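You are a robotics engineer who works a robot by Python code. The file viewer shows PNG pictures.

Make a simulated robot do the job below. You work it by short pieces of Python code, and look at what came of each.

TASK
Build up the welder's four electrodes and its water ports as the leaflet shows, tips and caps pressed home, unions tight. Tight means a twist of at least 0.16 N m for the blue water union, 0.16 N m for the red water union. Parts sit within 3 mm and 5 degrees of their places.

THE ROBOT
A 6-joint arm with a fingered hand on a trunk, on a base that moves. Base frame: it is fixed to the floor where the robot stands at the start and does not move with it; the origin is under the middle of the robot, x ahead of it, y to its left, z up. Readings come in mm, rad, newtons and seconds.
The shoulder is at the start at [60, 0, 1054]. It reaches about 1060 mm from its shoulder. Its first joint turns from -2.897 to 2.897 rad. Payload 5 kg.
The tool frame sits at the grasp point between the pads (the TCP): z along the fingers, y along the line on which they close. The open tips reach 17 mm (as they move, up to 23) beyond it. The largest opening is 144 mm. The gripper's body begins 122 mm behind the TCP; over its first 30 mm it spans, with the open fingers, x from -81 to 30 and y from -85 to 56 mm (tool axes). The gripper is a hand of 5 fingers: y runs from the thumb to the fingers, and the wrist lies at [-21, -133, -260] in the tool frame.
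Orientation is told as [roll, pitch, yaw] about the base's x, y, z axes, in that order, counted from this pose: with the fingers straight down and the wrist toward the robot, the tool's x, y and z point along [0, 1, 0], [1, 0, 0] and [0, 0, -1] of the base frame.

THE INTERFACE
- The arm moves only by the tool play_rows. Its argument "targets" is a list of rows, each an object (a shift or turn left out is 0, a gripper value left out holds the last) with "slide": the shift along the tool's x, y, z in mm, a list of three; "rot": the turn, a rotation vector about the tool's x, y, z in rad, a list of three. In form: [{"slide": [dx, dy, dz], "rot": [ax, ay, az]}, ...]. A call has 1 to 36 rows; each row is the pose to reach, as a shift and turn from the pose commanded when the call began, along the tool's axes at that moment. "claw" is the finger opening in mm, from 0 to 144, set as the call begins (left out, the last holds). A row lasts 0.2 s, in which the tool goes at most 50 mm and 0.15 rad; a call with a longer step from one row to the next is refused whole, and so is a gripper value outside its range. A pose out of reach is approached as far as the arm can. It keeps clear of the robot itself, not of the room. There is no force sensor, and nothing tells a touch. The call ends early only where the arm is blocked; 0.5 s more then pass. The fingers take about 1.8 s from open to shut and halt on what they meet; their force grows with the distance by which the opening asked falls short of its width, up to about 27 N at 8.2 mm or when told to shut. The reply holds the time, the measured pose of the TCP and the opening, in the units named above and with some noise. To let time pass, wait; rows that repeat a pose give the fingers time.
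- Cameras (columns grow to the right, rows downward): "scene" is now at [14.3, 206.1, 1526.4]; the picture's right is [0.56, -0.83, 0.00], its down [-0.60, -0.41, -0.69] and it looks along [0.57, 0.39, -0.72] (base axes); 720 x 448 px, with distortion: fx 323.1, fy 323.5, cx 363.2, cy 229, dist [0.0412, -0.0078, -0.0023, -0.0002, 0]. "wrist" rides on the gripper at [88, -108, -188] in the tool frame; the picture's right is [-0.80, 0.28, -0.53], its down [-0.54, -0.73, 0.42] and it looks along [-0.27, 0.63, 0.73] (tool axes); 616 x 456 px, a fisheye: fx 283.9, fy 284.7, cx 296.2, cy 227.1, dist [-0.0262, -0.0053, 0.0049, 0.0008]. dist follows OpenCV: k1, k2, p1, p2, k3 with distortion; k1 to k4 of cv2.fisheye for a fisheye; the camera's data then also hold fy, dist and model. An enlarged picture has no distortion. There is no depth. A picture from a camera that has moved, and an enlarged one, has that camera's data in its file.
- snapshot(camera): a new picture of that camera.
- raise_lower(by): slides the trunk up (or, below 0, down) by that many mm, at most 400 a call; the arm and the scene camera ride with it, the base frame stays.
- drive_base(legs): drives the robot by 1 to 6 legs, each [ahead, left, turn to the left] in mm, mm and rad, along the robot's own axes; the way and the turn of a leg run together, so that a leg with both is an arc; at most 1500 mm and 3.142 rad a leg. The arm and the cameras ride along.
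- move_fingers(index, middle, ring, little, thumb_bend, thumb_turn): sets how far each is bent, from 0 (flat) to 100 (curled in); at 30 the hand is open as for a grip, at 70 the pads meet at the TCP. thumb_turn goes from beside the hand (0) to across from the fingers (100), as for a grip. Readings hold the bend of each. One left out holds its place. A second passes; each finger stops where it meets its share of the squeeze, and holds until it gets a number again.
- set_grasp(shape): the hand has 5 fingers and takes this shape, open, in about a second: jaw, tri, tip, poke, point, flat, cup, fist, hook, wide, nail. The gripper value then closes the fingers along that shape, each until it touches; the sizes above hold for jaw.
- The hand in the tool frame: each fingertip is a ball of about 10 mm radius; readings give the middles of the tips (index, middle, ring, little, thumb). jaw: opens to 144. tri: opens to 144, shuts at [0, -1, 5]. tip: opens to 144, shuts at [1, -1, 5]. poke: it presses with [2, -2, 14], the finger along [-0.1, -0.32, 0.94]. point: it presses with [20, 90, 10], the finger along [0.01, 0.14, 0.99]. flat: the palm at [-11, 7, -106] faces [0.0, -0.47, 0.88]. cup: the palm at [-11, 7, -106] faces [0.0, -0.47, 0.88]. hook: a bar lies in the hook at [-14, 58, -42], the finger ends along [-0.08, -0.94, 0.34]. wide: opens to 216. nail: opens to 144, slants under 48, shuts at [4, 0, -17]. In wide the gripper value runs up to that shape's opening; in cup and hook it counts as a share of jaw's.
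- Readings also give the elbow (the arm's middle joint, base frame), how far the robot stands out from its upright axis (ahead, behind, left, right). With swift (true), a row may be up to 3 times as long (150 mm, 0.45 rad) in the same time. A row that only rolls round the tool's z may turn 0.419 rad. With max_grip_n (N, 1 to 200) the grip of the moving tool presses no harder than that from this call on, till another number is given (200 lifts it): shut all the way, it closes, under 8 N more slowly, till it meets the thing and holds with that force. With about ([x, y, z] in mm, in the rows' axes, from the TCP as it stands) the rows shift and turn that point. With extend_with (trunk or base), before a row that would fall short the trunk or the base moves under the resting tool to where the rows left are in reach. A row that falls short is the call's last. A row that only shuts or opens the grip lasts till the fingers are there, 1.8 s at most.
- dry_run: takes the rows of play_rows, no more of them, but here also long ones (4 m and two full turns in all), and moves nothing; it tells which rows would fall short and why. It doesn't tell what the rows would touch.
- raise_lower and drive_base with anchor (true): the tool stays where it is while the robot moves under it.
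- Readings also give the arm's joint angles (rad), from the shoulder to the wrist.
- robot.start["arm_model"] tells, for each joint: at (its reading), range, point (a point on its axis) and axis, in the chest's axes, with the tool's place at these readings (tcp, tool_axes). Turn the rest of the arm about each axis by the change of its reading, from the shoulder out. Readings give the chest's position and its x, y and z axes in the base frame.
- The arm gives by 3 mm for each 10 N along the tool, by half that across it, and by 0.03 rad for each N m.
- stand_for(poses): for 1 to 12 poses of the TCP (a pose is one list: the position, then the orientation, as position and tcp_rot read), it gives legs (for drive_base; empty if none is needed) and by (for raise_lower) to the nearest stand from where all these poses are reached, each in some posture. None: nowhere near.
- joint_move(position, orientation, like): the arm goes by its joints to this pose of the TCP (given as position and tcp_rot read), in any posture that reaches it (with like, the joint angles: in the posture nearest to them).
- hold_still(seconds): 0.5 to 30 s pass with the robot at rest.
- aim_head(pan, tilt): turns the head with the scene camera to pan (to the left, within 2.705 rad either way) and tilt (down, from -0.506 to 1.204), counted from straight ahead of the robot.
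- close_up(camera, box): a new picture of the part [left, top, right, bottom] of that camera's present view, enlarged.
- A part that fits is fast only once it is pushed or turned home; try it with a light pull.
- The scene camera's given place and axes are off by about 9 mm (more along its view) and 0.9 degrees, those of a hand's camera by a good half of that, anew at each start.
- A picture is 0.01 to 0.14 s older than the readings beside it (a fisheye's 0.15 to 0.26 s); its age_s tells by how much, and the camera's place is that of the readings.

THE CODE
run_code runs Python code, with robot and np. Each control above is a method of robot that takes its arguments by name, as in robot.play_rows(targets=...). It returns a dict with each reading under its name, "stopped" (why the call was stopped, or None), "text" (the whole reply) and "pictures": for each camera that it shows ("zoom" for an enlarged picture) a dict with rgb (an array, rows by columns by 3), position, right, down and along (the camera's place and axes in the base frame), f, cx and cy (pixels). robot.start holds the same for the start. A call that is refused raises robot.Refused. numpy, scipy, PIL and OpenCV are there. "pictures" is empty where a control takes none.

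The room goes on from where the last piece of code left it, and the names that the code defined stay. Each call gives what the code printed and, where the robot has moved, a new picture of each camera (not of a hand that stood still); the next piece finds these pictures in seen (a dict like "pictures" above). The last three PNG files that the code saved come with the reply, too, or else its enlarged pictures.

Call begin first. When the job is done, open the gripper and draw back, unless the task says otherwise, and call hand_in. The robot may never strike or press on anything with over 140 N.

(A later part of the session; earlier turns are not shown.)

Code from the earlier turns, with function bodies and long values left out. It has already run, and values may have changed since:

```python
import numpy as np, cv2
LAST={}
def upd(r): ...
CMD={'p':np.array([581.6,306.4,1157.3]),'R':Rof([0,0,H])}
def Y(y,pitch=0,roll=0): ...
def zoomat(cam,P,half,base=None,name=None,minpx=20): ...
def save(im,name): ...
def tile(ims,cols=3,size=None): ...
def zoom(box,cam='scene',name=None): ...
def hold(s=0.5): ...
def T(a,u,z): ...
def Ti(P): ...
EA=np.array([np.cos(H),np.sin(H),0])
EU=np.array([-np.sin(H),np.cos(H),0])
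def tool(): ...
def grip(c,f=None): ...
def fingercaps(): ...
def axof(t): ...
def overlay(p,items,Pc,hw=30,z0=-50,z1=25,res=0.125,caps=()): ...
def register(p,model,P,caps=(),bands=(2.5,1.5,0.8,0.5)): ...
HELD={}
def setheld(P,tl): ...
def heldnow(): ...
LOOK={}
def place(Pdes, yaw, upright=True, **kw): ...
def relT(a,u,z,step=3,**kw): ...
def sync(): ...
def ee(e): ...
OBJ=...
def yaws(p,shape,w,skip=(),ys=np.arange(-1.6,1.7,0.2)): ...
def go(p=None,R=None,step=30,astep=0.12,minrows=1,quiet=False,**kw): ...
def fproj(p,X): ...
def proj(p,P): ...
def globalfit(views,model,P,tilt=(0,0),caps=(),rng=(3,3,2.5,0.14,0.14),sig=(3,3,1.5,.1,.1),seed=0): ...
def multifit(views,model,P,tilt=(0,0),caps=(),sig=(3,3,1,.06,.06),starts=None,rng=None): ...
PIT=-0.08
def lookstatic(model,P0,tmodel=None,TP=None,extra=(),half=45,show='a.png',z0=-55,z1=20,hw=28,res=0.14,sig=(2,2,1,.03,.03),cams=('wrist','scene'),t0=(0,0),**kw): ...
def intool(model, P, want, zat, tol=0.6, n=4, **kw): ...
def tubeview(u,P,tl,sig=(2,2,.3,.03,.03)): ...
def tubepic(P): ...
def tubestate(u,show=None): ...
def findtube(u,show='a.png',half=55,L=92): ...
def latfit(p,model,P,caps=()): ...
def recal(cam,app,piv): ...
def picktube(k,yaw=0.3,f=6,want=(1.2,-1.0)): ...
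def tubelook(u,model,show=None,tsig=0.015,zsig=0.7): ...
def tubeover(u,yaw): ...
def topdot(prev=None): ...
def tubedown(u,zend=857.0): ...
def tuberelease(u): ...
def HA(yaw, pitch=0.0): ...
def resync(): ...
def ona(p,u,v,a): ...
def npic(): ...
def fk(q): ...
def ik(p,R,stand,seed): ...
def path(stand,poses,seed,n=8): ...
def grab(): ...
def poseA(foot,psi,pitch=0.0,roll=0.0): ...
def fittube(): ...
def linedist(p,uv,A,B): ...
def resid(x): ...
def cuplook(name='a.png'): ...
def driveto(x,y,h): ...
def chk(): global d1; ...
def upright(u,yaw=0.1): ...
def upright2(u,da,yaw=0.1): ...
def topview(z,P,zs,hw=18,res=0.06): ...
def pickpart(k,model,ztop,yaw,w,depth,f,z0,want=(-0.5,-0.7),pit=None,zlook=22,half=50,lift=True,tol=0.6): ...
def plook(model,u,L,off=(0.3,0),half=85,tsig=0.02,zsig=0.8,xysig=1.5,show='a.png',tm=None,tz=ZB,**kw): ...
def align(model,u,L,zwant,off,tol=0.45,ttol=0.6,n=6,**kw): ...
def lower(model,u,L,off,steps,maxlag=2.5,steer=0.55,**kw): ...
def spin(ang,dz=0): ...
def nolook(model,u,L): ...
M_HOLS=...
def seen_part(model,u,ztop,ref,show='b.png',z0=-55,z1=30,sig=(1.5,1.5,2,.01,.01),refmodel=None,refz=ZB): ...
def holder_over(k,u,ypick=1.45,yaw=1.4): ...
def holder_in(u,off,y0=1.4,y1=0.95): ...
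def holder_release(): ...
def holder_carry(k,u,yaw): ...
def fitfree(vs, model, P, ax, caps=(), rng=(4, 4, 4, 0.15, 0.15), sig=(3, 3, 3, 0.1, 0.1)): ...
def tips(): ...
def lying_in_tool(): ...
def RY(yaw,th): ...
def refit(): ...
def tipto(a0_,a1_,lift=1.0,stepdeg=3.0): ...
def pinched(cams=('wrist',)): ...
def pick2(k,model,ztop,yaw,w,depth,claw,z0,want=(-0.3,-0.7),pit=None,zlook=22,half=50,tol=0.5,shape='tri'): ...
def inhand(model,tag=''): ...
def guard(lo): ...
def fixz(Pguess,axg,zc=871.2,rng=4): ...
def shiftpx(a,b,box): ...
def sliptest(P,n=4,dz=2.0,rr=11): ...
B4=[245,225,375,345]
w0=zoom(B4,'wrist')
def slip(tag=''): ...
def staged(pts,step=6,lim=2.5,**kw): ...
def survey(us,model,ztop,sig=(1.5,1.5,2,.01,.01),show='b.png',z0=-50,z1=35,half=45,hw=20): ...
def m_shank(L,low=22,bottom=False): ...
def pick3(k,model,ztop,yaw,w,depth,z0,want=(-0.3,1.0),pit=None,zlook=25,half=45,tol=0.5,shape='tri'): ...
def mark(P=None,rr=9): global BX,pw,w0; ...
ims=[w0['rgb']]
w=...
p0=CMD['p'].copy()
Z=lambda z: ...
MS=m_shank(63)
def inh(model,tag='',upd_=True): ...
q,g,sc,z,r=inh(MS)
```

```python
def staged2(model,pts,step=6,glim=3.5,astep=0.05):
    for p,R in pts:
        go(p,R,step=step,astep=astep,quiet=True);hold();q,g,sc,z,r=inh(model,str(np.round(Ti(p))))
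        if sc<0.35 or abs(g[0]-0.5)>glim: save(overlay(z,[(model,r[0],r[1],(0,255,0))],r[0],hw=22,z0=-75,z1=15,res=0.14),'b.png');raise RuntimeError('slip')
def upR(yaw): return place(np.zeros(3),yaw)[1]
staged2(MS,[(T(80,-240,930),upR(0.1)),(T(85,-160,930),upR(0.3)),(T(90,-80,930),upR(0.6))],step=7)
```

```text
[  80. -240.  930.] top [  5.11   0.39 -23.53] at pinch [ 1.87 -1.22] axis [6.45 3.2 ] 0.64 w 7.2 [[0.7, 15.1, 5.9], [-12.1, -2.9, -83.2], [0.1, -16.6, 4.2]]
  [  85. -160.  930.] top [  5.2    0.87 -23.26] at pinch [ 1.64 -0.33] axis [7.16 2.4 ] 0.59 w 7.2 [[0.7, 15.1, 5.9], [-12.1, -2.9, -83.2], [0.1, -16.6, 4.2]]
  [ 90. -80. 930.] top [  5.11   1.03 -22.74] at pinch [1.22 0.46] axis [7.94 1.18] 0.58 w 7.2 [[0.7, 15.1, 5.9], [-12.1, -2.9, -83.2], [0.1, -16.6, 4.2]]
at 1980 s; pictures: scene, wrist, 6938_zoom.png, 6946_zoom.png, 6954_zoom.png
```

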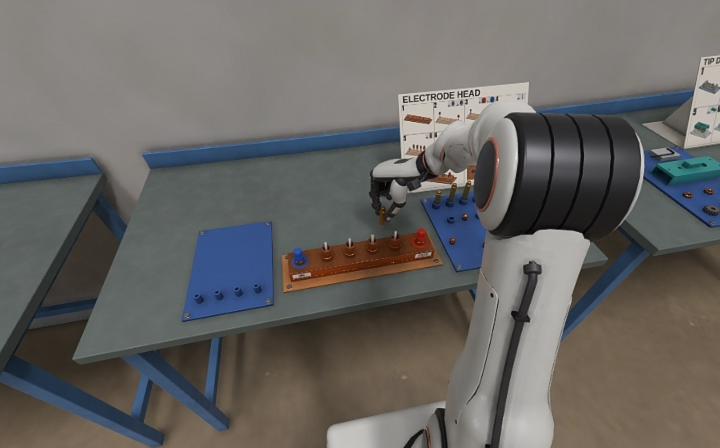

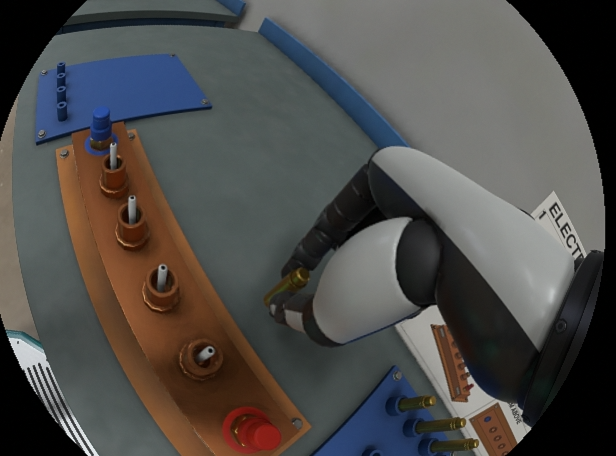

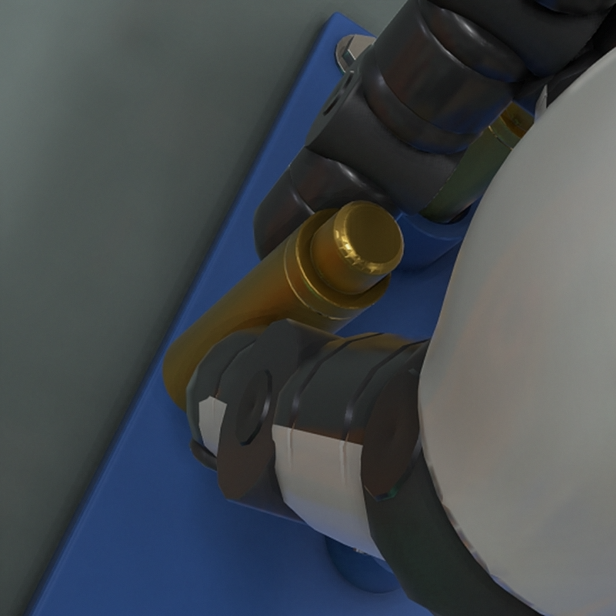

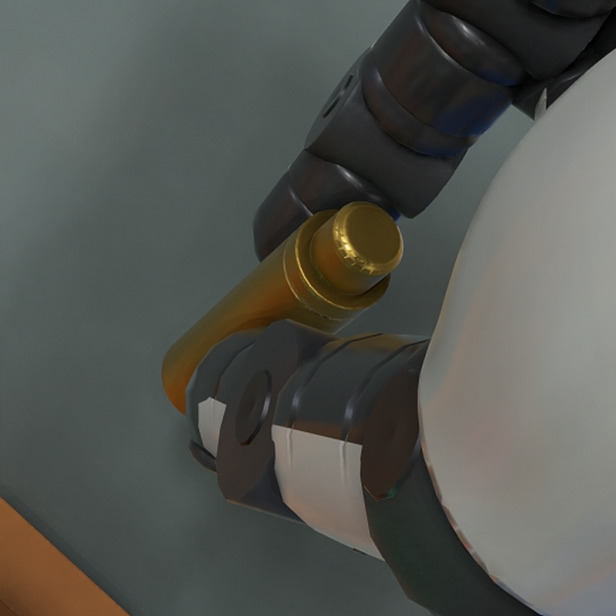

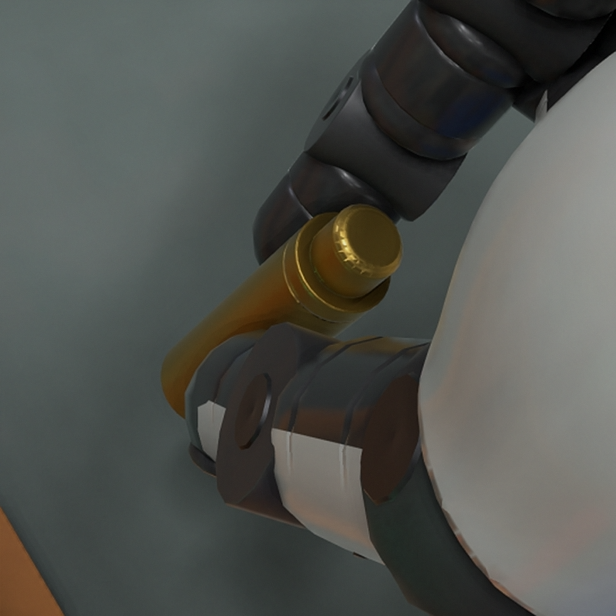

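```python
def inh2(model,tag=''):
    q,g,sc,z,r=inh(model,tag,upd_=False)
    if sc<0.35 or abs(g[0]-0.5)>3.5: save(overlay(z,[(model,r[0],r[1],(0,255,0))],r[0],hw=22,z0=-75,z1=15,res=0.14),'b.png');raise RuntimeError('slip')
def staged2(model,pts,step=6,astep=0.05):
    for p,R in pts:
        go(p,R,step=step,astep=astep,quiet=True);hold();inh2(model,str(np.round(Ti(p))))
HELD['p']=np.array([5.1,0.3,-23.5]);HELD['ax']=-np.array([-np.sin(np.radians(6.5)),-np.sin(np.radians(3.0)),0.992]);print(HELD)
u=-30;yaw=1.35;LS=63
staged2(MS,[(T(90,-30,940),upR(1.0)),(T(80,-30,975),upR(yaw)),(T(60,-30,1008),None)],step=6)
p,R=place(T(0.2,u,948+LS+18),yaw);staged2(MS,[(p,R)],step=6);sync()
plook(MS,u,LS,(0,0),tsig=0.05,zsig=1.5,xysig=3,tm=M_HOLS,tz=926,half=70,z0=-105,extra=[('cyl',8,-LS,-20)])
```

```text
{'p': array([  5.1,   0.3, -23.5]), 'ax': array([ 0.11,  0.05, -0.99])}
  [ 90. -30. 940.] top [  5.35   0.86 -23.33] at pinch [ 1.64 -0.37] axis [7.43 2.46] 0.63 w 7.2 [[0.7, 15.1, 5.9], [-12.1, -2.9, -83.2], [0.4, -16.0, 4.7]]
  [ 80. -30. 975.] top [  5.31   0.82 -23.29] at pinch [ 1.61 -0.34] axis [7.43 2.34] 0.63 w 7.1 [[0.7, 15.1, 5.9], [-12.1, -2.9, -83.2], [0.4, -16.0, 4.7]]
  [  60.  -30. 1008.] top [  5.28   0.84 -23.26] at pinch [ 1.62 -0.27] axis [7.35 2.25] 0.65 w 7.1 [[0.7, 15.1, 5.9], [-12.1, -2.9, -83.2], [0.4, -16.0, 4.7]]
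  [   3.  -30. 1005.] top [  5.58   0.57 -23.11] at pinch [1.93 0.04] axis [7.37 1.07] 0.57 w 7.6 [[2.3, 14.2, 5.6], [-12.1, -2.9, -83.2], [-0.7, -16.8, 4.6]]
 low end [1.63 3.06] z 964.2 tilt [-0.52 -0.55] shift [-1.11  0.31 -0.22] w 7.6 give 0.0 0.52 | wrist reg [0.61 0.19] [(119, 148)] scene reg [0.38 0.08] [(96, 148)]
at 1991 s; pictures: scene, wrist, a.png
```

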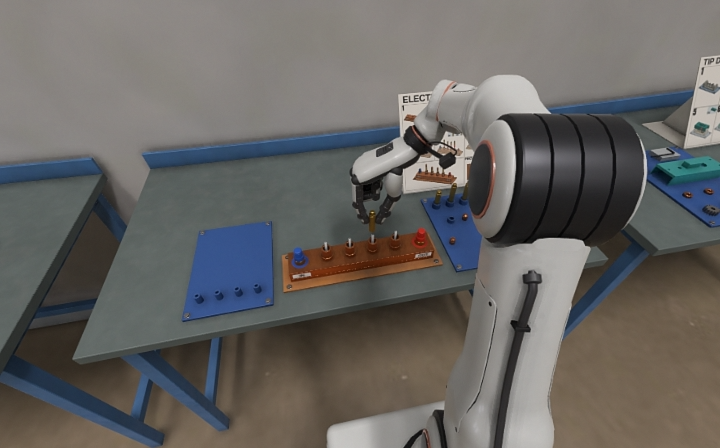

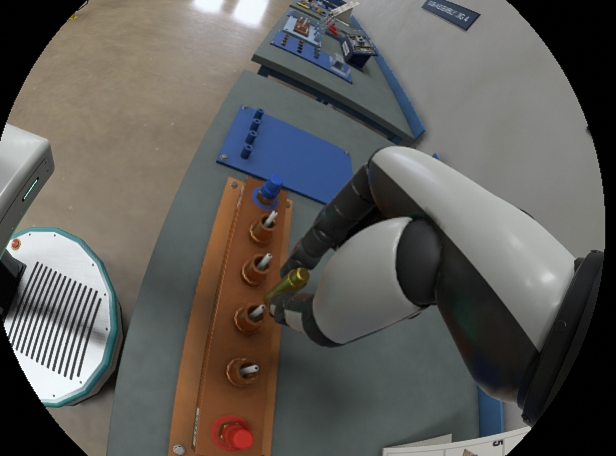

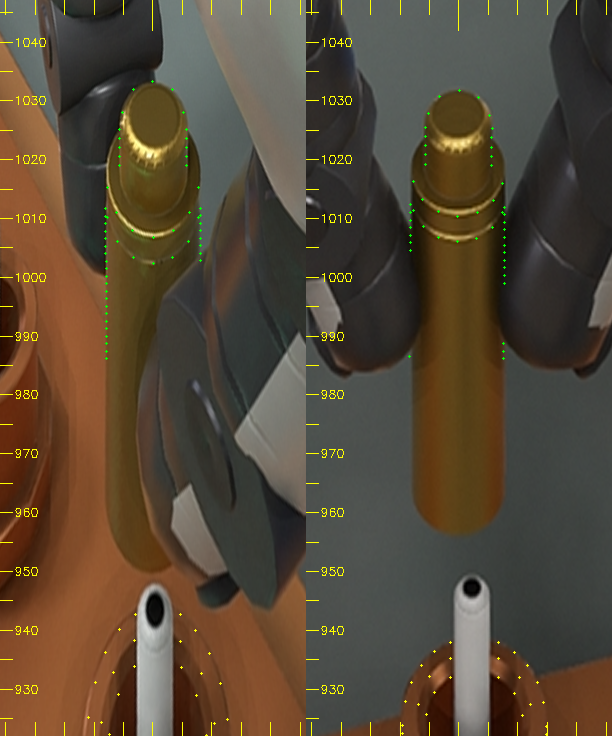

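```python
vs=LOOK['vs'];caps=fingercaps();P0,t0=LOOK['P'],LOOK['tl']
def m_sh(L,low=3,bottom=True):
    m=[('cyl',7.9,-(L-low),-15),('cyl',5.65,-8,-1.7),('rim',5.25,-0.3,100,180),('rim',7.8,-9.2,0,75),('rim',7.9,-13.3,0,70)]
    return m+([('rim',7.85,-(L-1.2),0,70)] if bottom else [])
for L in (62,63,64,65,66):
    r=globalfit(vs,m_sh(L),P0,t0,caps,rng=(2,2,2,.04,.04),sig=(2,2,2,.05,.05));print(L,Ti(r[0]),np.degrees(r[1]),round(r[2],1),r[3])
def tubeoff(u):
    r=globalfit(LOOK['vs'],[('cyl',3.0,-17,-2.5),('rim',1.5,0,0,180)],T(0,u,947.8),(0,0),fingercaps(),rng=(2,2,1,.01,.01),sig=(2,2,.5,.01,.01));print(' tube',Ti(r[0]),round(r[2]/r[3],2));return Ti(r[0])[:2]-[0,u]
off=tubeoff(u)
```

```text
62 [   1.4   -27.37 1026.76] [0.56 0.05] 133.1 254
63 [   1.36  -27.35 1026.86] [0.5  0.12] 140.8 257
64 [   1.2   -27.4  1027.07] [0.18 0.02] 144.2 262
65 [   1.09  -27.4  1027.3 ] [-0.04  0.01] 142.7 265
66 [   1.21  -27.4  1027.07] [0.17 0.02] 142.2 270
 tube [ -0.16 -29.5  947.88] 0.82
at 1991 s; pictures: none, as the robot has not moved
```

```python
LS=64;MS=m_sh(LS)
KW=dict(tm=M_HOLS,tz=926,half=65,z0=-95,tsig=0.03)
ok=align(MS,u,LS,952.3,off,tol=0.5,ttol=0.7,**KW);print(ok)
if ok: ok=lower(MS,u,LS,off,(-2.8,-2.2,-2.2,-3,-4),**KW);print(ok)
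for w in (12,24): yaws(T(0,u,947),'tip',w,skip=('tube3','hol3','fl3'),ys=np.arange(0.8,1.5,0.1))
```

```text
low end [1.1  2.11] z 963.1 tilt [ 0.17 -0.08] shift [ 0.08  0.07 -0.08] w 7.6 give 0.0 0.55 | wrist reg [0.64 0.18] [(128, 148)] scene reg [0.48 0.18] [(108, 148)]
 low end [0.07 0.43] z 953.8 tilt [ 0.09 -0.08] shift [ 0.79 -0.37  0.49] w 7.6 give -0.0 0.53 | wrist reg [-0.46 0.28] [(119, 148)] scene reg [0.54 0.36] [(101, 148)]
 low end [ 0.   -0.52] z 952.3 tilt [-0.08 -0.41] shift [-0.66  0.4  -0.09] w 8.2 give -0.1 0.56 | wrist reg [ 0.04 -0.5 ] [(105, 148)] scene reg [0.51 0.33] [(114, 148)]
 low end [-0.09  0.08] z 953.2 tilt [ 0.07 -0.61] shift [-0.14 -0.65 -0.52] w 8.2 give 1.3 0.55 | wrist reg [0.26 0.29] [(105, 148)] scene reg [0.47 0.2 ] [(100, 148)]
True
 low end [ 0.68 -0.12] z 950.8 tilt [-0.22 -0.76] shift [ 0.44 -0.11  0.25] w 7.7 give 1.5 0.55 | wrist reg [0.1 0.12] [(108, 148)] scene reg [0.39 0.29] [(101, 148)]
 low end [ 0.06 -0.82] z 948.0 tilt [-0.27 -0.75] shift [0.65 0.02 0.38] w 7.7 give 0.5 0.56 | wrist reg [-0.65 -0.05] [(96, 148)] scene reg [0.37 0.23] [(106, 148)]
 low end [ 0.28 -0.34] z 945.5 tilt [-0.35 -0.7 ] shift [-1.38  0.16 -0.47] w 7.7 give 0.7 0.55 | wrist reg [ 0.87 -0.03] [(100, 148)] scene reg [0.39 0.18] [(97, 148)]
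 low end [0.97 1.11] z 942.1 tilt [-0.33 -0.73] shift [ 0.58 -0.01 -0.03] w 7.7 give 0.3 0.53 | wrist reg [ 0.31 -0. ] [(91, 148)] scene reg [0.41 0.14] [(103, 148)]
 low end [-0.49 -0.88] z 939.5 tilt [-0.35 -0.69] shift [-0.14  0.23  0.25] w 7.7 give 1.5 0.53 | wrist reg [ 0.34 -0.38] [(89, 148)] scene reg [0.27 0.27] [(81, 148)]
True
0.8:29tube2 0.9:26tube2 1.0:24tube2 1.1:22tube2 1.2:20tube2 1.3:19tube2 1.4:18tube2
0.8:26hol2 0.9:24tube2 1.0:21tube2 1.1:18tube2 1.2:16tube2 1.3:14tube2 1.4:13tube2
at 2001 s; pictures: scene, wrist, a.png
```

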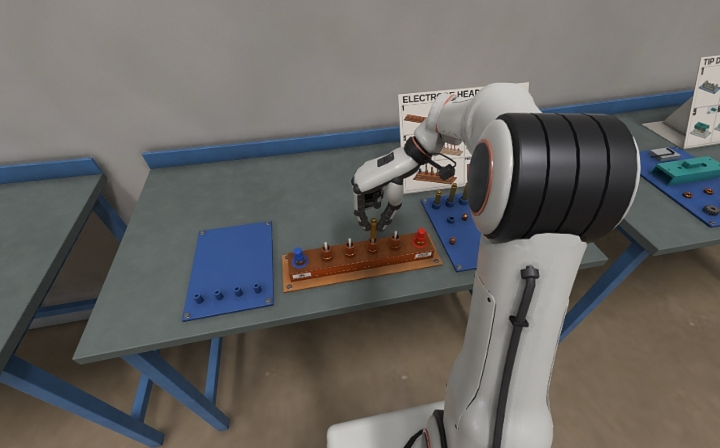

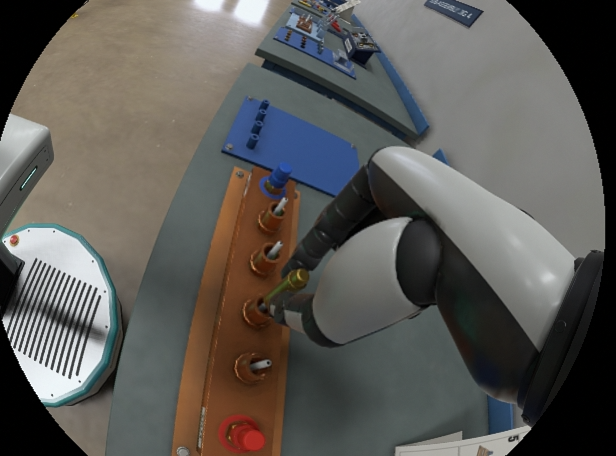

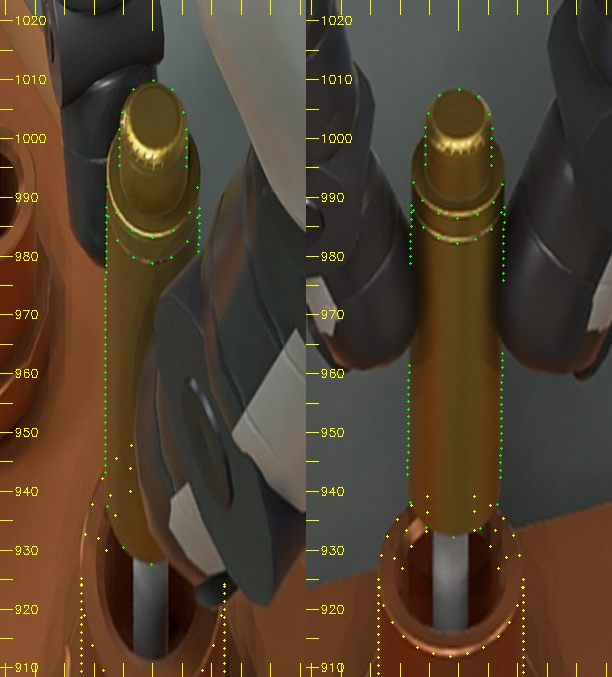

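```python
ok=lower(MS,u,LS,(0,0),(-5,-4),**KW)
ok=ok and align(MS,u,LS,929,(0,0),tol=0.7,ttol=0.8,**KW);print(ok)
MS2=m_sh(LS,low=16,bottom=False);MS3=m_sh(LS,low=27,bottom=False);SX=[('cyl',8,-LS,-20)]
if ok: ok=lower(MS2,u,LS,(0,0),(-2.5,-2.5,-3,-3),extra=SX,**KW);print(ok)
KW2=dict(KW,tsig=0.01)
if ok: ok=lower(MS3,u,LS,(0,0),(-4,-3,-2.5,-2,-2),extra=SX,steer=0.35,maxlag=2.2,**KW2);print(ok)
```

```text
low end [-1.    1.02] z 934.1 tilt [-0.45 -0.64] shift [-0.26 -0.57  0.2 ] w 7.7 give 0.9 0.52 | wrist reg [0.49 0.04] [(77, 148)] scene reg [0.45 0.25] [(78, 148)]
 low end [1.22 0.58] z 929.6 tilt [-0.93 -0.97] shift [ 0.38 -0.17  1.14] w 7.6 give -0.8 0.49 | wrist reg [-0.05 -0.57] [(85, 148)] scene reg [0.39 0.3 ] [(79, 148)]
 low end [1.22 0.71] z 929.6 tilt [-0.76 -0.9 ] shift [0.19 0.21 0.02] w 7.6 give -0.8 0.49 | wrist reg [-0.02 -0.6 ] [(86, 148)] scene reg [0.29 0.19] [(81, 148)]
 low end [0.45 0.43] z 929.3 tilt [-0.07 -0.28] shift [-0.17 -0.22 -1.61] w 7.6 give 0.4 0.49 | wrist reg [0.49 0.1 ] [(73, 148)] scene reg [0.41 0.09] [(89, 148)]
True
 low end [0.36 0.08] z 926.4 tilt [ 0.22 -0.26] shift [ 0.48  0.03 -0.48] w 7.6 give 0.5 0.52 | wrist reg [0.12 0.31] [(67, 148)] scene reg [0.44 0.01] [(79, 148)]
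 low end [ 0.21 -0.28] z 924.3 tilt [ 0.06 -0.28] shift [ 0.49 -0.04  0.64] w 7.6 give 0.3 0.51 | wrist reg [-0.59 0. ] [(69, 148)] scene reg [0.25 0.33] [(88, 148)]
 low end [-0.2  -0.47] z 921.8 tilt [-1.75  0.37] shift [-1.94  1.14 -0.69] w 7.0 give 1.5 0.5 | wrist reg [ 0.33 -0.3 ] [(58, 148)] scene reg [0.24 0.11] [(77, 148)]
 low end [-0.47  0.33] z 917.6 tilt [-0.84  0.79] shift [ 0.77 -0.33  0.68] w 7.0 give -0.4 0.49 | wrist reg [-0.35 -0.15] [(51, 148)] scene reg [ 1.34 -0.27] [(73, 148)]
True
 low end [-0.22 -0.1 ] z 914.2 tilt [-1.7   0.96] shift [-0.33  0.36 -0.4 ] w 7.0 give 0.6 0.48 | wrist reg [-0.2 -0.3] [(40, 148)] scene reg [ 1.28 -0.19] [(60, 148)]
 low end [ 0.13 -0.37] z 911.2 tilt [-1.29  0.74] shift [ 0.64 -0.25  0.38] w 7.2 give 0.2 0.48 | wrist reg [-0.44 -0.24] [(47, 148)] scene reg [1.26 0.06] [(68, 148)]
 low end [-0.17  0.07] z 908.4 tilt [-1.68  0.97] shift [-0.92 -0.55 -0.02] w 7.2 give -0.1 0.48 | wrist reg [0. 0.38] [(44, 148)] scene reg [1.34 0.18] [(58, 148)]
 low end [-0.12  0.18] z 907.3 tilt [-1.47  1.04] shift [-0.47 -0.41  0.24] w 7.2 give 0.6 0.48 | wrist reg [0.47 0.71] [(45, 148)] scene reg [1.14 0.36] [(72, 148)]
    lag 1.2
 low end [-0.45 -0.57] z 904.8 tilt [-1.23  0.93] shift [ 0.24  1.09 -0.44] w 7.2 give 0.5 0.48 | wrist reg [ 0.49 -0.26] [(49, 148)] scene reg [1.38 0.13] [(52, 148)]
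True
at 2016 s; pictures: scene, wrist, a.png
```

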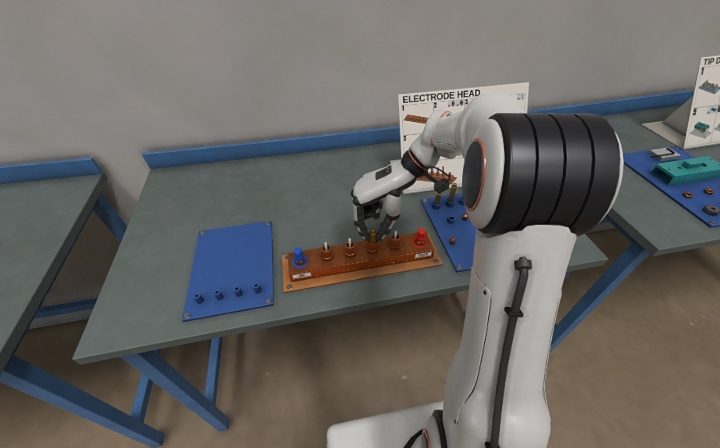

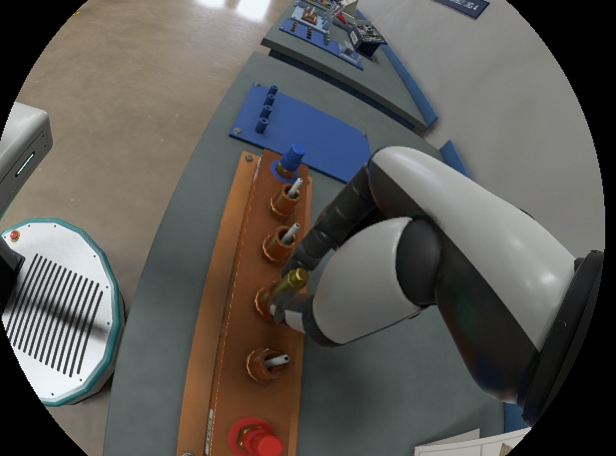

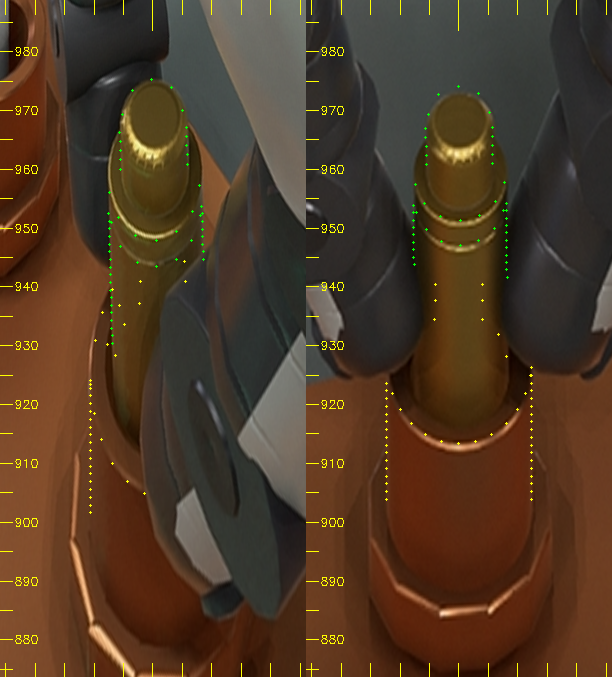

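```python
ims=[zoomat('scene',T(0,u,945),40)['rgb']]
grip(17);grip(25);hold(0.5);ims.append(zoomat('scene',T(0,u,945),40)['rgb'])
relT(0,0,45,step=7);relT(30,0,40,step=15);hold();sync()
save(tile([im[:,160:560] for im in ims],2,450),'a.png')
SP={}
def seen2(model,u,ztop,sig=(1.5,1.5,3,.015,.015),show='b.png',z0=-75,z1=15,ref=None,rng=(2.5,2.5,5,.04,.04)):
    caps=fingercaps();vs=[];hc=[(T(0,u,926),T(0,u,ztop),8.3)]
    for cam in ('wrist','scene'):
        z=zoomat(cam,T(0,u,(ztop+915)/2),55);z,d,info=register(z,M_HOLS,T(0,u,926),caps+hc);vs.append(z)
    P,tl,info=multifit(vs,model,T(0,u,ztop),(0,0),caps=caps,sig=sig,rng=rng);print(' seen',Ti(P),np.degrees(tl),info)
    if show: save(tile([overlay(z,[(model,P,tl,(0,255,0)),(M_HOLS,T(0,u,926),(0,0),(255,255,0))],P,hw=22,z0=z0,z1=z1,res=0.14,caps=caps) for z in vs]),show)
    LOOK['vs']=vs
    return P,tl
SP[u]=seen2(MS3,u,967)
```

```text
grip 16.9 [65.0, 93.0, 96.0, 96.0, 66.0, 100.0] [[0.8, 20.0, 5.2], [-11.9, -5.1, -68.4], [0.5, -20.6, 4.8]] None
 grip 24.7 [63.0, 93.0, 95.0, 96.0, 64.0, 100.0] [[1.6, 21.7, 4.4], [-11.6, -5.3, -67.1], [-1.6, -23.8, 4.0]] None
 seen [  0.42 -30.22 964.19] [ 0.12 -0.08] [(122, 136), (123, 136), np.float64(0.55)]
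at 2023 s; pictures: scene, wrist, a.png, b.png
```

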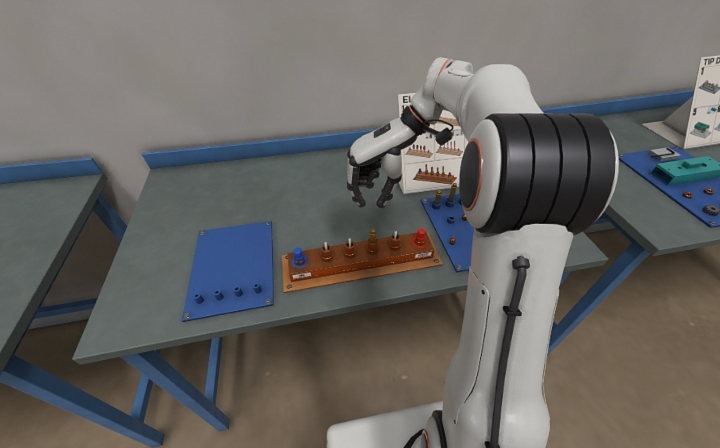

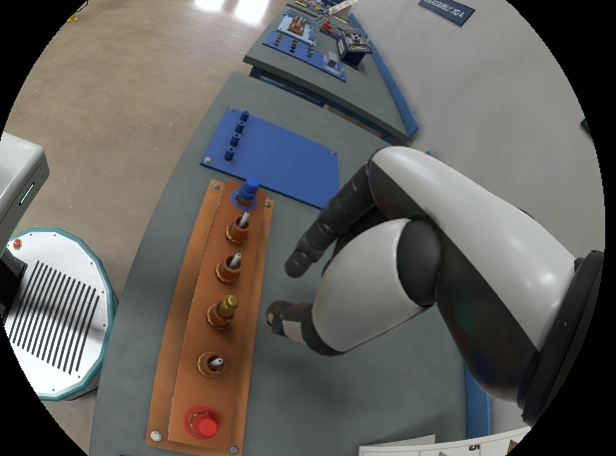

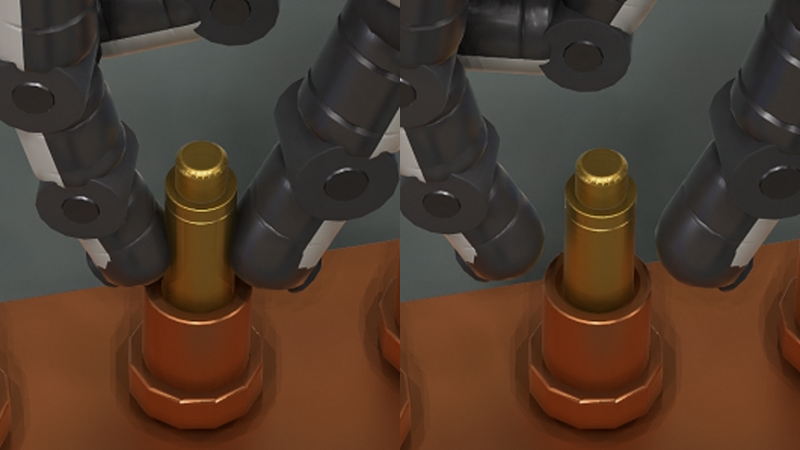

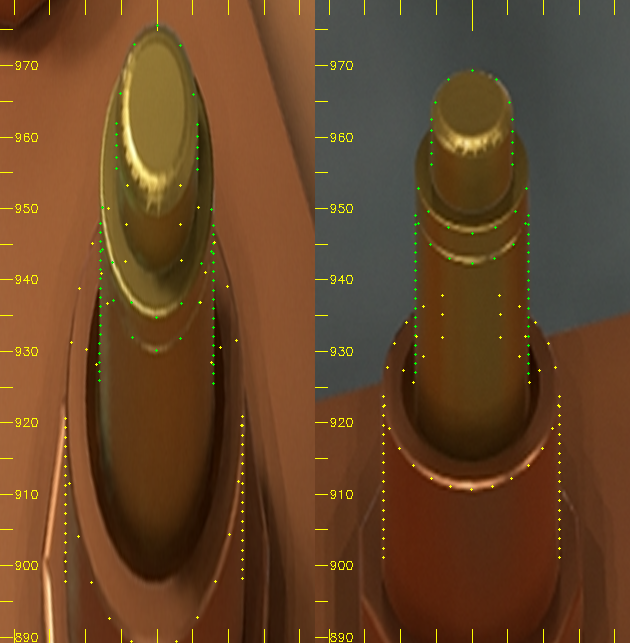

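```python
z=zoomat('wrist',T(0,-90,912),30);z,d,info=register(z,M_HOLS,T(0,-90,926),fingercaps());print(d,info,Ti(z['position']))
im=z['rgb'].copy();im=(255*(im/255.)**0.55).astype(np.uint8)
for zz_,col in ((906,(255,0,0)),(900,(0,255,0)),(894,(0,128,255))):
    t=np.linspace(0,2*np.pi,40);X=T(0,-90,zz_)+8.3*(np.cos(t)[:,None]*EA+np.sin(t)[:,None]*EU)
    for x,y in proj(z,X): cv2.circle(im,(int(x),int(y)),1,col,-1)
c=proj(z,T(0,-90,912))[0].astype(int);save(cv2.resize(im[max(c[1]-160,0):c[1]+160,max(c[0]-160,0):c[0]+160],None,fx=2,fy=2),'b.png')
OBJ['sh3']=[0,-30,8,964]
yaws(T(157,-270.5,903),'tip',28,skip=('s1',),ys=np.arange(0.2,1.1,0.1))
go(T(120,-260,1010),Y(0.65,PIT),quiet=True,claw=28)
P=pick3('s1',m_shank(64),920,0.65,28,17,-62,want=(0.8,-0.7),shape='tip',tol=0.4,zlook=35)
a0=zoom(B4,'wrist')['rgb'];grip(0,10);hold(0.7);save(tile([a0,zoom(B4,'wrist')['rgb']],2,450),'c.png');inh(MS3,upd_=False);
```

```text
[ 1.02 -0.17 -0.  ] [(133, 148)] [ -51.68 -127.67 1222.16]
0.2:3s2 0.3:4s2 0.4:6s2 0.5:8s2 0.6:11s2 0.7:13s2 0.8:9s2 0.9:5s2 1.0:1s2
clear (9.2, 's2')
 settled 0 [ 157.85 -271.97  954.27] err [-1.14  1.26  0.73] [-1.22  1.81  8.07] w 27.7
 
 part [ 156.58 -269.23  920.01] tilt [-0. -0.] [(146, 154), np.float64(0.62)]
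 settled 1 [ 156.18 -268.66  907.55] err [ 1.31 -0.78  0.5 ] [-1.98 -1.56 -0.55] w 27.7
 cmd [ 157.53 -269.89  903.3 ] tool [ 157.65 -270.16  904.09] rot err [ 2.63 -0.54 -4.56] w 27.7 [[0.8, 23.1, 5.1], [-12.0, -4.7, -65.6], [-1.2, -25.3, 4.1]]
 
 part [ 157.37 -269.34  920.  ] tilt [-0.03 -0.03] [(129, 154), np.float64(0.62)]
   in tool [ 0.82 -0.21  6.09]
 grip 11.5 [67.0, 98.0, 100.0, 100.0, 67.0, 100.0] [[1.6, 15.3, 5.4], [-11.9, -3.8, -77.8], [-0.2, -15.4, 4.5]] None
   top [  1.51   2.81 -16.1 ] at pinch [1.3  0.85] axis [0.56 5.3 ] 0.63 w 11.6 [[1.6, 15.3, 5.4], [-12.2, -3.3, -84.2], [-0.2, -15.4, 4.5]]
at 2035 s; pictures: scene, wrist, b.png, a.png, c.png
```

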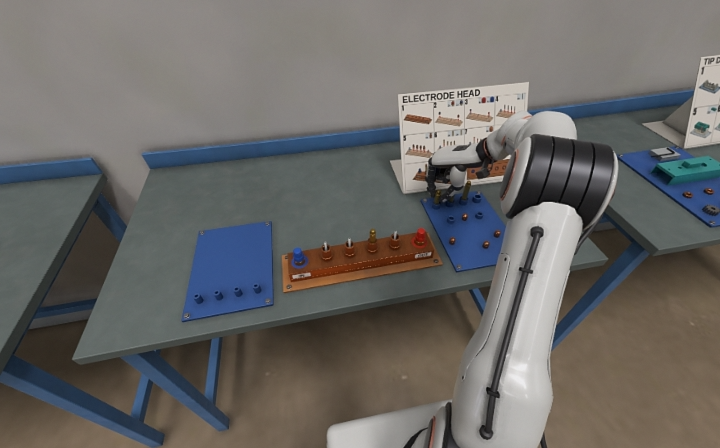

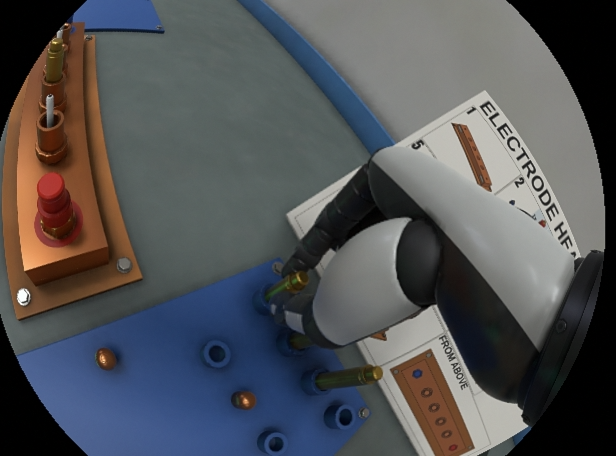

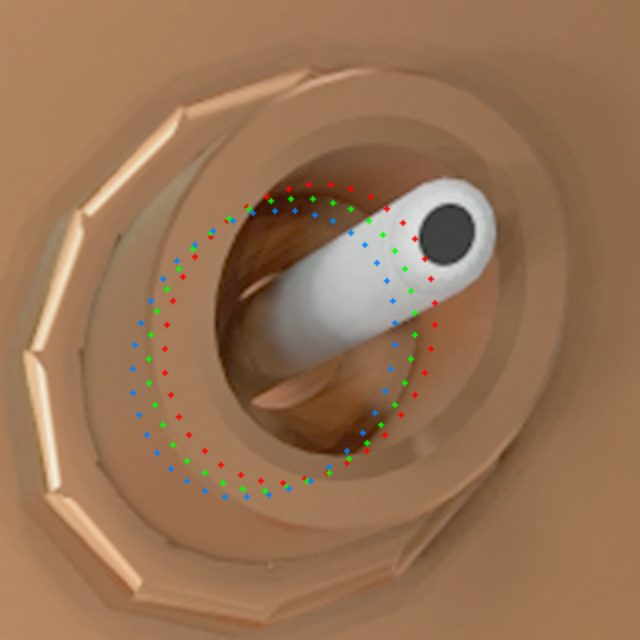

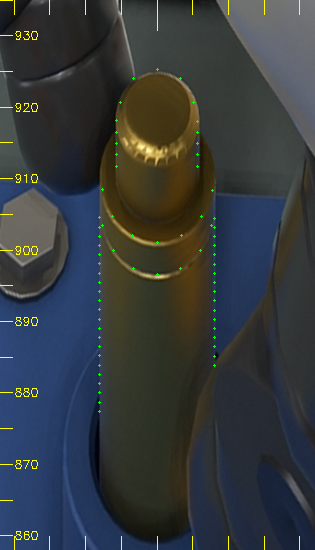

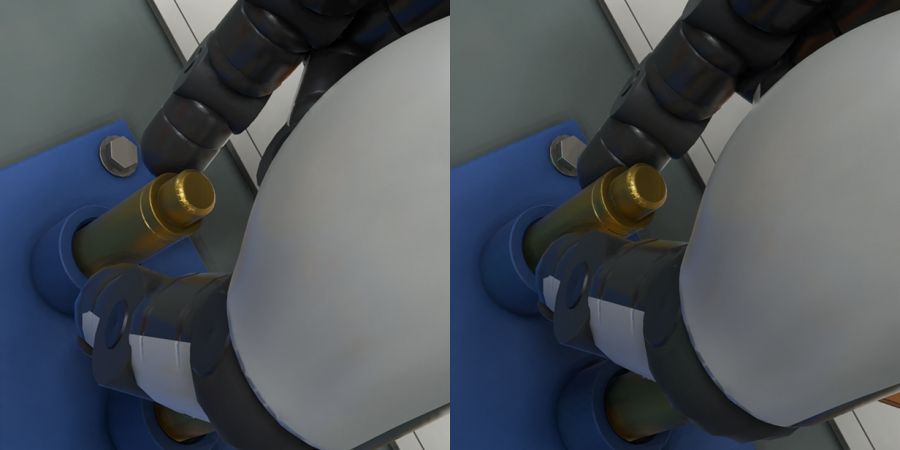

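```python
def shank_carry(k,u,L,yaw,y0,via):
    M=m_sh(L,low=22,bottom=False);r=inh(M);p0=CMD['p'].copy();dz=lambda d:p0+[0,0,d]
    staged2(M,[(dz(10),None),(dz(20),None),(dz(32),None)],step=3);OBJ.pop(k)
    zc=p0[2]+32;M=m_sh(L);n=len(via)
    pts=[(T(a,uu,zc),upR(y0+(min(yaw,0.9)-y0)*max(0,i)/(n-1))) for i,(a,uu) in enumerate(via)]
    staged2(M,pts,step=7)
    p,R=place(T(0.2,u,948+L+18),yaw)
    staged2(M,[(T(85,u,(zc+p[2])/2),R),(T(60,u,p[2]),R),(p,R)],step=6);sync()
    plook(M,u,L,(0,0),tsig=0.05,zsig=1.5,xysig=3,tm=M_HOLS,tz=926,half=75,z0=-L-41)
    assert LOOK['score']>0.4
    off=tubeoff(u)
    return align(M,u,L,952.3,off,tol=0.5,ttol=0.7,**dict(KW,z0=-L-31,half=L/2+35)),off
u=30;ok,off=shank_carry('s1',u,64,1.4,0.65,[(130,-235),(95,-160),(95,-60),(95,30)]);print(ok,off);save(zoom(B4,'wrist')['rgb'],'b.png')
```

```text
top [  1.43   2.91 -15.93] at pinch [1.11 1.2 ] axis [0.86 4.67] 0.64 w 11.6 [[1.6, 15.3, 5.4], [-12.2, -3.3, -84.2], [-0.2, -15.4, 4.5]]
  [ 158. -270.  913.] top [  1.75   2.7  -16.12] at pinch [1.3  0.96] axis [1.22 4.69] 0.64 w 11.6 [[1.6, 15.3, 5.4], [-12.2, -3.3, -84.2], [-0.2, -15.4, 4.5]]
  [ 158. -270.  923.] top [  1.58   3.01 -16.01] at pinch [1.4  1.23] axis [0.51 4.83] 0.63 w 12.2 [[1.6, 15.3, 5.4], [-12.2, -3.3, -84.2], [0.7, -16.4, 3.7]]
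  [ 158. -270.  935.] top [  1.68   3.02 -16.14] at pinch [1.59 0.94] axis [0.23 5.62] 0.61 w 12.2 [[1.6, 15.3, 5.4], [-12.2, -3.3, -84.2], [0.7, -16.4, 3.7]]
  [ 130. -235.  935.] top [  1.7    2.88 -16.15] at pinch [1.59 0.94] axis [0.31 5.23] 0.58 w 12.1 [[1.5, 14.5, 6.5], [-12.2, -3.3, -84.2], [0.4, -17.6, 4.0]]
  [  95. -160.  935.] top [  1.67   2.38 -15.91] at pinch [1.52 0.7 ] axis [0.4  4.59] 0.62 w 12.1 [[1.5, 14.5, 6.5], [-12.2, -3.3, -84.2], [0.4, -17.6, 4.0]]
  [ 95. -60. 935.] top [  1.72   2.25 -15.91] at pinch [1.54 0.62] axis [0.5  4.45] 0.62 w 12.1 [[1.5, 14.5, 6.5], [-12.2, -3.3, -84.2], [0.4, -17.6, 4.0]]
  [ 95.  30. 935.] top [  1.93   2.56 -16.13] at pinch [1.85 0.72] axis [0.22 4.99] 0.63 w 13.0 [[1.5, 14.5, 6.5], [-12.2, -3.3, -84.2], [0.4, -17.6, 4.0]]
  [ 85.  30. 975.] top [  1.86   2.01 -16.04] at pinch [1.63 0.54] axis [0.63 3.99] 0.68 w 11.3 [[1.5, 14.5, 6.5], [-12.2, -3.3, -84.2], [0.4, -17.6, 4.0]]
  [  60.   30. 1014.] top [  1.78   2.05 -15.88] at pinch [1.54 0.65] axis [0.64 3.83] 0.68 w 11.3 [[1.5, 14.5, 6.5], [-12.2, -3.3, -84.2], [0.1, -17.1, 3.9]]
  [   1.   28. 1014.] top [  1.77   2.44 -16.15] at pinch [1.65 0.94] axis [0.32 4.06] 0.58 w 12.6 [[1.2, 15.2, 4.3], [-12.2, -3.3, -84.2], [0.6, -16.5, 4.3]]
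 low end [-0.4  -0.56] z 969.7 tilt [-0.08 -0.97] shift [-1.49 -1.92  1.83] w 12.6 give 0.0 0.56 | wrist reg [-0.23 0.42] [(125, 148)] scene reg [-0.35 0.42] [(105, 148)]
 tube [  0.25  29.31 948.14] 0.81
 low end [-0.66  0.16] z 969.7 tilt [ 0.02 -0.98] shift [ 0.11  0.02 -0.05] w 12.6 give 0.0 0.58 | wrist reg [-0.31 0.46] [(115, 148)] scene reg [-0.44 0.38] [(123, 148)]
 low end [0.2 1.2] z 952.7 tilt [-0.86 -1.5 ] shift [ 0.16 -0.46  0.15] w 11.6 give -1.5 0.54 | wrist reg [-0.57 0.03] [(118, 148)] scene reg [-0.33 0.41] [(104, 148)]
 low end [-0.01  0.04] z 952.6 tilt [-0.16 -0.2 ] shift [-0.13 -0.75  0.6 ] w 11.6 give -2.3 0.55 | wrist reg [-0.7 0.54] [(106, 148)] scene reg [-0.35 0.45] [(112, 148)]
True [ 0.25 -0.69]
at 2064 s; pictures: scene, wrist, a.png, b.png
```

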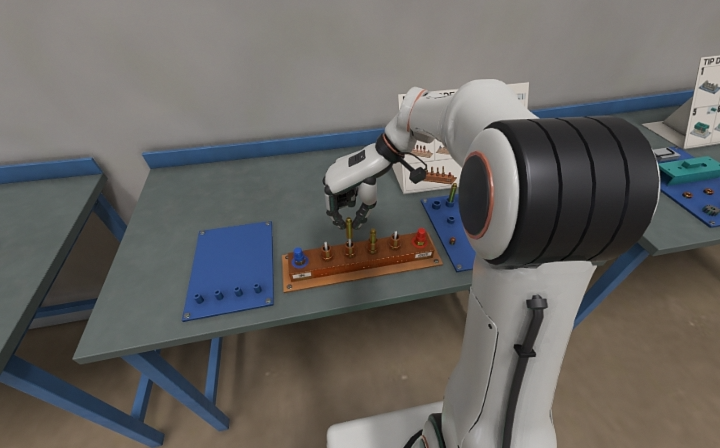

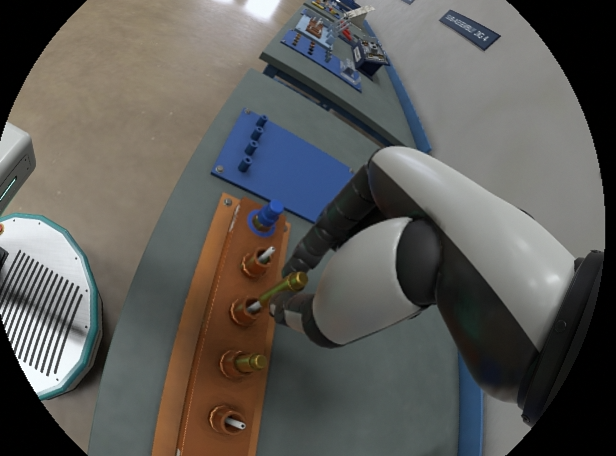

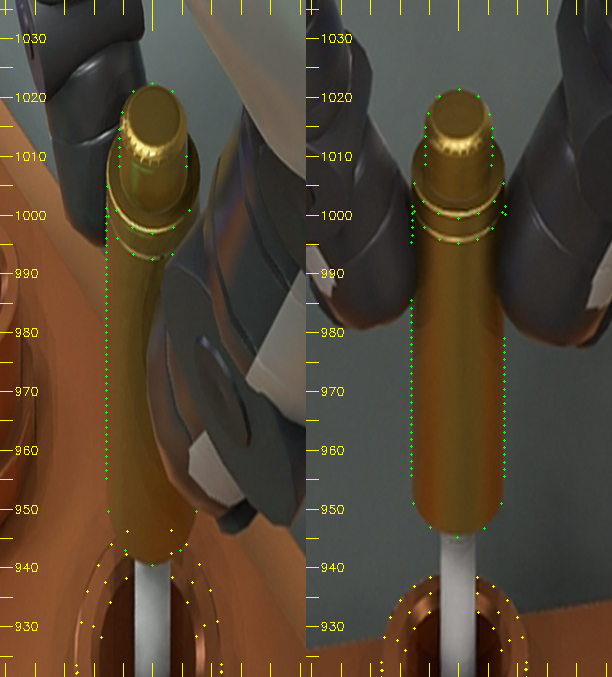

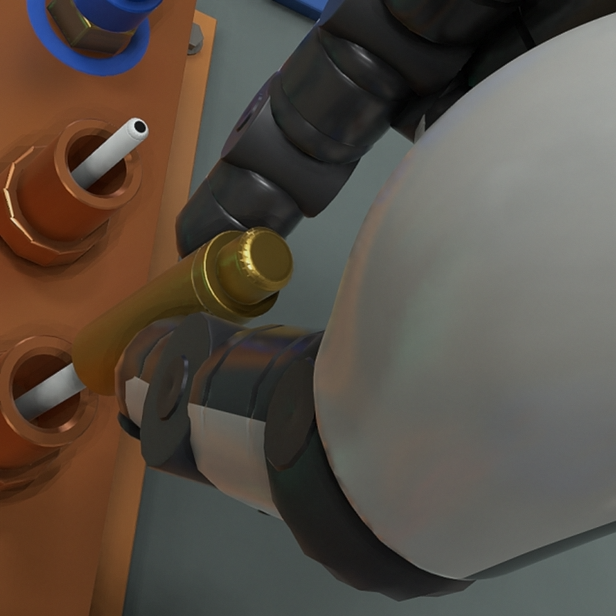

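```python
def shank_in(u,L,off,dyaw=0):
    M=m_sh(L);K=dict(KW,z0=-L-31,half=L/2+35);SX=[('cyl',8,-L,-20)]
    if not lower(M,u,L,off,(-2.8,-2.2,-2.2,-3,-4),**K): return 'thread'
    if dyaw: spin(dyaw);plook(M,u,L,(0,0),**K)
    if not lower(M,u,L,(0,0),(-5,-4),**K): return 'slide'
    align(M,u,L,929,(0,0),tol=0.7,ttol=0.8,**K)
    if np.hypot(*ee(LOOK['e'])[:2])>1.1: return 'align'
    if not lower(m_sh(L,16,False),u,L,(0,0),(-2.5,-2.5,-3,-3),extra=SX,**K): return 'entry'
    M3=m_sh(L,27,False);K=dict(K,tsig=0.012)
    if not lower(M3,u,L,(0,0),(-5,-4,-4),extra=SX,steer=0.35,**K): return 'bore'
    lower(M3,u,L,(0,0),(-(LOOK['B'][2]-901),),extra=SX,steer=0.35,**K)
    return 'ok' if LOOK['B'][2]<904 else 'high'
def shank_release(u,L):
    grip(17);grip(23);hold(0.5);relT(0,0,40,step=7);relT(30,0,40,step=15);hold();sync();SP[u]=seen2(m_sh(L,27,False),u,900+L,z0=-L-12)
for w in (12,23): yaws(T(0,u,946),'tip',w,skip=('tube2','hol2','fl2'),ys=np.arange(0.9,1.5,0.1))
res=shank_in(u,64,off,dyaw=-0.25);print(res)
if res=='ok': shank_release(u,64)
```

```text
0.9:18sh3 1.0:16sh3 1.1:14sh3 1.2:11sh3 1.3:10sh3 1.4:8sh3
0.9:17sh3 1.0:13sh3 1.1:10sh3 1.2:7sh3 1.3:5sh3 1.4:3sh3
 low end [ 0.71 -0.29] z 950.4 tilt [-0.19 -0.13] shift [0.48 0.73 0.03] w 11.6 give -1.6 0.54 | wrist reg [-1.17 -0.23] [(109, 148)] scene reg [-0.45 0.48] [(100, 148)]
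 low end [0.84 0.25] z 947.6 tilt [-0.17 -0.15] shift [-0.15 -0.23 -0.32] w 11.6 give -1.9 0.54 | wrist reg [-0.9 0.12] [(113, 148)] scene reg [-0.21 0.3 ] [(115, 148)]
 low end [-0.28  0.65] z 944.7 tilt [-0.28 -0.08] shift [ 0.    0.08 -0.07] w 11.6 give -2.6 0.53 | wrist reg [-0.88 0.13] [(106, 148)] scene reg [-0.3 0.42] [(101, 148)]
 low end [-3.21 -0.  ] z 942.3 tilt [-0.02  0.85] shift [-1.9   0.09 -1.12] w 10.5 give -0.8 0.43 | wrist reg [1.79 1.23] [(58, 148)] scene reg [-0.29 0.42] [(104, 148)]
 low end [ 0.39 -1.35] z 939.0 tilt [0.25 2.4 ] shift [1.73 1.65 1.3 ] w 10.5 give -1.4 0.51 | wrist reg [-0.49 -0.04] [(87, 148)] scene reg [-0.39 0.39] [(99, 148)]
 low end [ 0.8  -1.46] z 938.7 tilt [0.53 2.28] shift [0.78 0.18 0.39] w 10.5 give -2.2 0.56 | wrist reg [-1.49 -0.22] [(111, 148)] scene reg [-0.46 0.39] [(95, 148)]
 low end [ 0.47 -0.86] z 934.5 tilt [0.6  2.29] shift [-0.36 -0.36 -1.  ] w 10.5 give -0.3 0.56 | wrist reg [-0.61 0.47] [(95, 148)] scene reg [-0.59 0.42] [(99, 148)]
 low end [-0.42 -0.31] z 929.9 tilt [0.38 1.7 ] shift [-0.73 -0.56  0.3 ] w 10.4 give -1.2 0.55 | wrist reg [-0.62 0.45] [(82, 148)] scene reg [-0.33 0.3 ] [(91, 148)]
 low end [-0.45 -0.28] z 930.0 tilt [0.41 1.68] shift [-0.    0.    0.08] w 10.4 give -1.2 0.55 | wrist reg [-0.62 0.44] [(92, 148)] scene reg [-0.42 0.35] [(96, 148)]
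 low end [0.48 0.35] z 929.9 tilt [0.15 0.21] shift [-0.1   0.67  0.71] w 10.4 give -2.0 0.54 | wrist reg [-0.88 -0.53] [(98, 148)] scene reg [-0.52 0.4 ] [(100, 148)]
 low end [-0.02 -0.18] z 927.3 tilt [0.33 0.47] shift [ 1.   -0.05 -0.8 ] w 10.4 give -1.3 0.55 | wrist reg [-1.45 -0.13] [(97, 148)] scene reg [-0.36 0.34] [(75, 148)]
 low end [-0.45 -0.75] z 925.4 tilt [0.39 0.38] shift [-0.97 -0.17  0.47] w 10.4 give -1.2 0.52 | wrist reg [-0.76 -0.25] [(92, 148)] scene reg [0.69 0.39] [(88, 148)]
 low end [-0.09 -0.18] z 921.8 tilt [-0.32  0.99] shift [-0.35 -0.45 -0.31] w 10.4 give -1.5 0.51 | wrist reg [-0.53 0.57] [(85, 148)] scene reg [0.6 0.42] [(90, 148)]
 low end [ 0.21 -0.05] z 919.3 tilt [0.42 1.32] shift [ 0.9   0.58 -0.43] w 10.4 give -0.6 0.54 | wrist reg [-0.92 0.36] [(91, 148)] scene reg [-0.22 0.3 ] [(90, 148)]
 low end [-0.84 -0.53] z 913.5 tilt [0.42 0.78] shift [ 0.19  0.32 -0.05] w 10.4 give -1.3 0.52 | wrist reg [-1.03 -0.25] [(71, 148)] scene reg [0.74 0.3 ] [(78, 148)]
 low end [-0.48 -0.27] z 910.6 tilt [0.04 2.  ] shift [-1.4  -1.14  0.02] w 10.3 give -0.3 0.51 | wrist reg [0.17 1.37] [(47, 148)] scene reg [0.54 0.97] [(77, 148)]
 low end [ 0.25 -0.46] z 906.6 tilt [-0.8   2.52] shift [ 0.8   0.09 -0.23] w 10.3 give -0.0 0.48 | wrist reg [-0.87 1.58] [(47, 148)] scene reg [1.39 0.88] [(85, 148)]
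 low end [-0.03 -0.18] z 900.5 tilt [0.28 0.63] shift [ 0.54 -1.06 -0.18] w 9.9 give -0.3 0.46 | wrist reg [-0.82 1.19] [(58, 148)] scene reg [1.31 0.66] [(73, 148)]
ok
 grip 15.7 [64.0, 94.0, 96.0, 97.0, 65.0, 100.0] [[1.2, 19.2, 6.0], [-12.5, -4.9, -68.8], [-0.1, -20.1, 3.4]] None
 grip 20.5 [63.0, 93.0, 95.0, 96.0, 64.0, 100.0] [[0.9, 21.3, 6.6], [-11.8, -5.2, -66.6], [0.4, -23.3, 3.8]] None
 seen [ -0.37  30.14 964.95] [0.02 0.01] [(127, 136), (128, 136), np.float64(0.55)]
at 2094 s; pictures: scene, wrist, a.png, b.png
```

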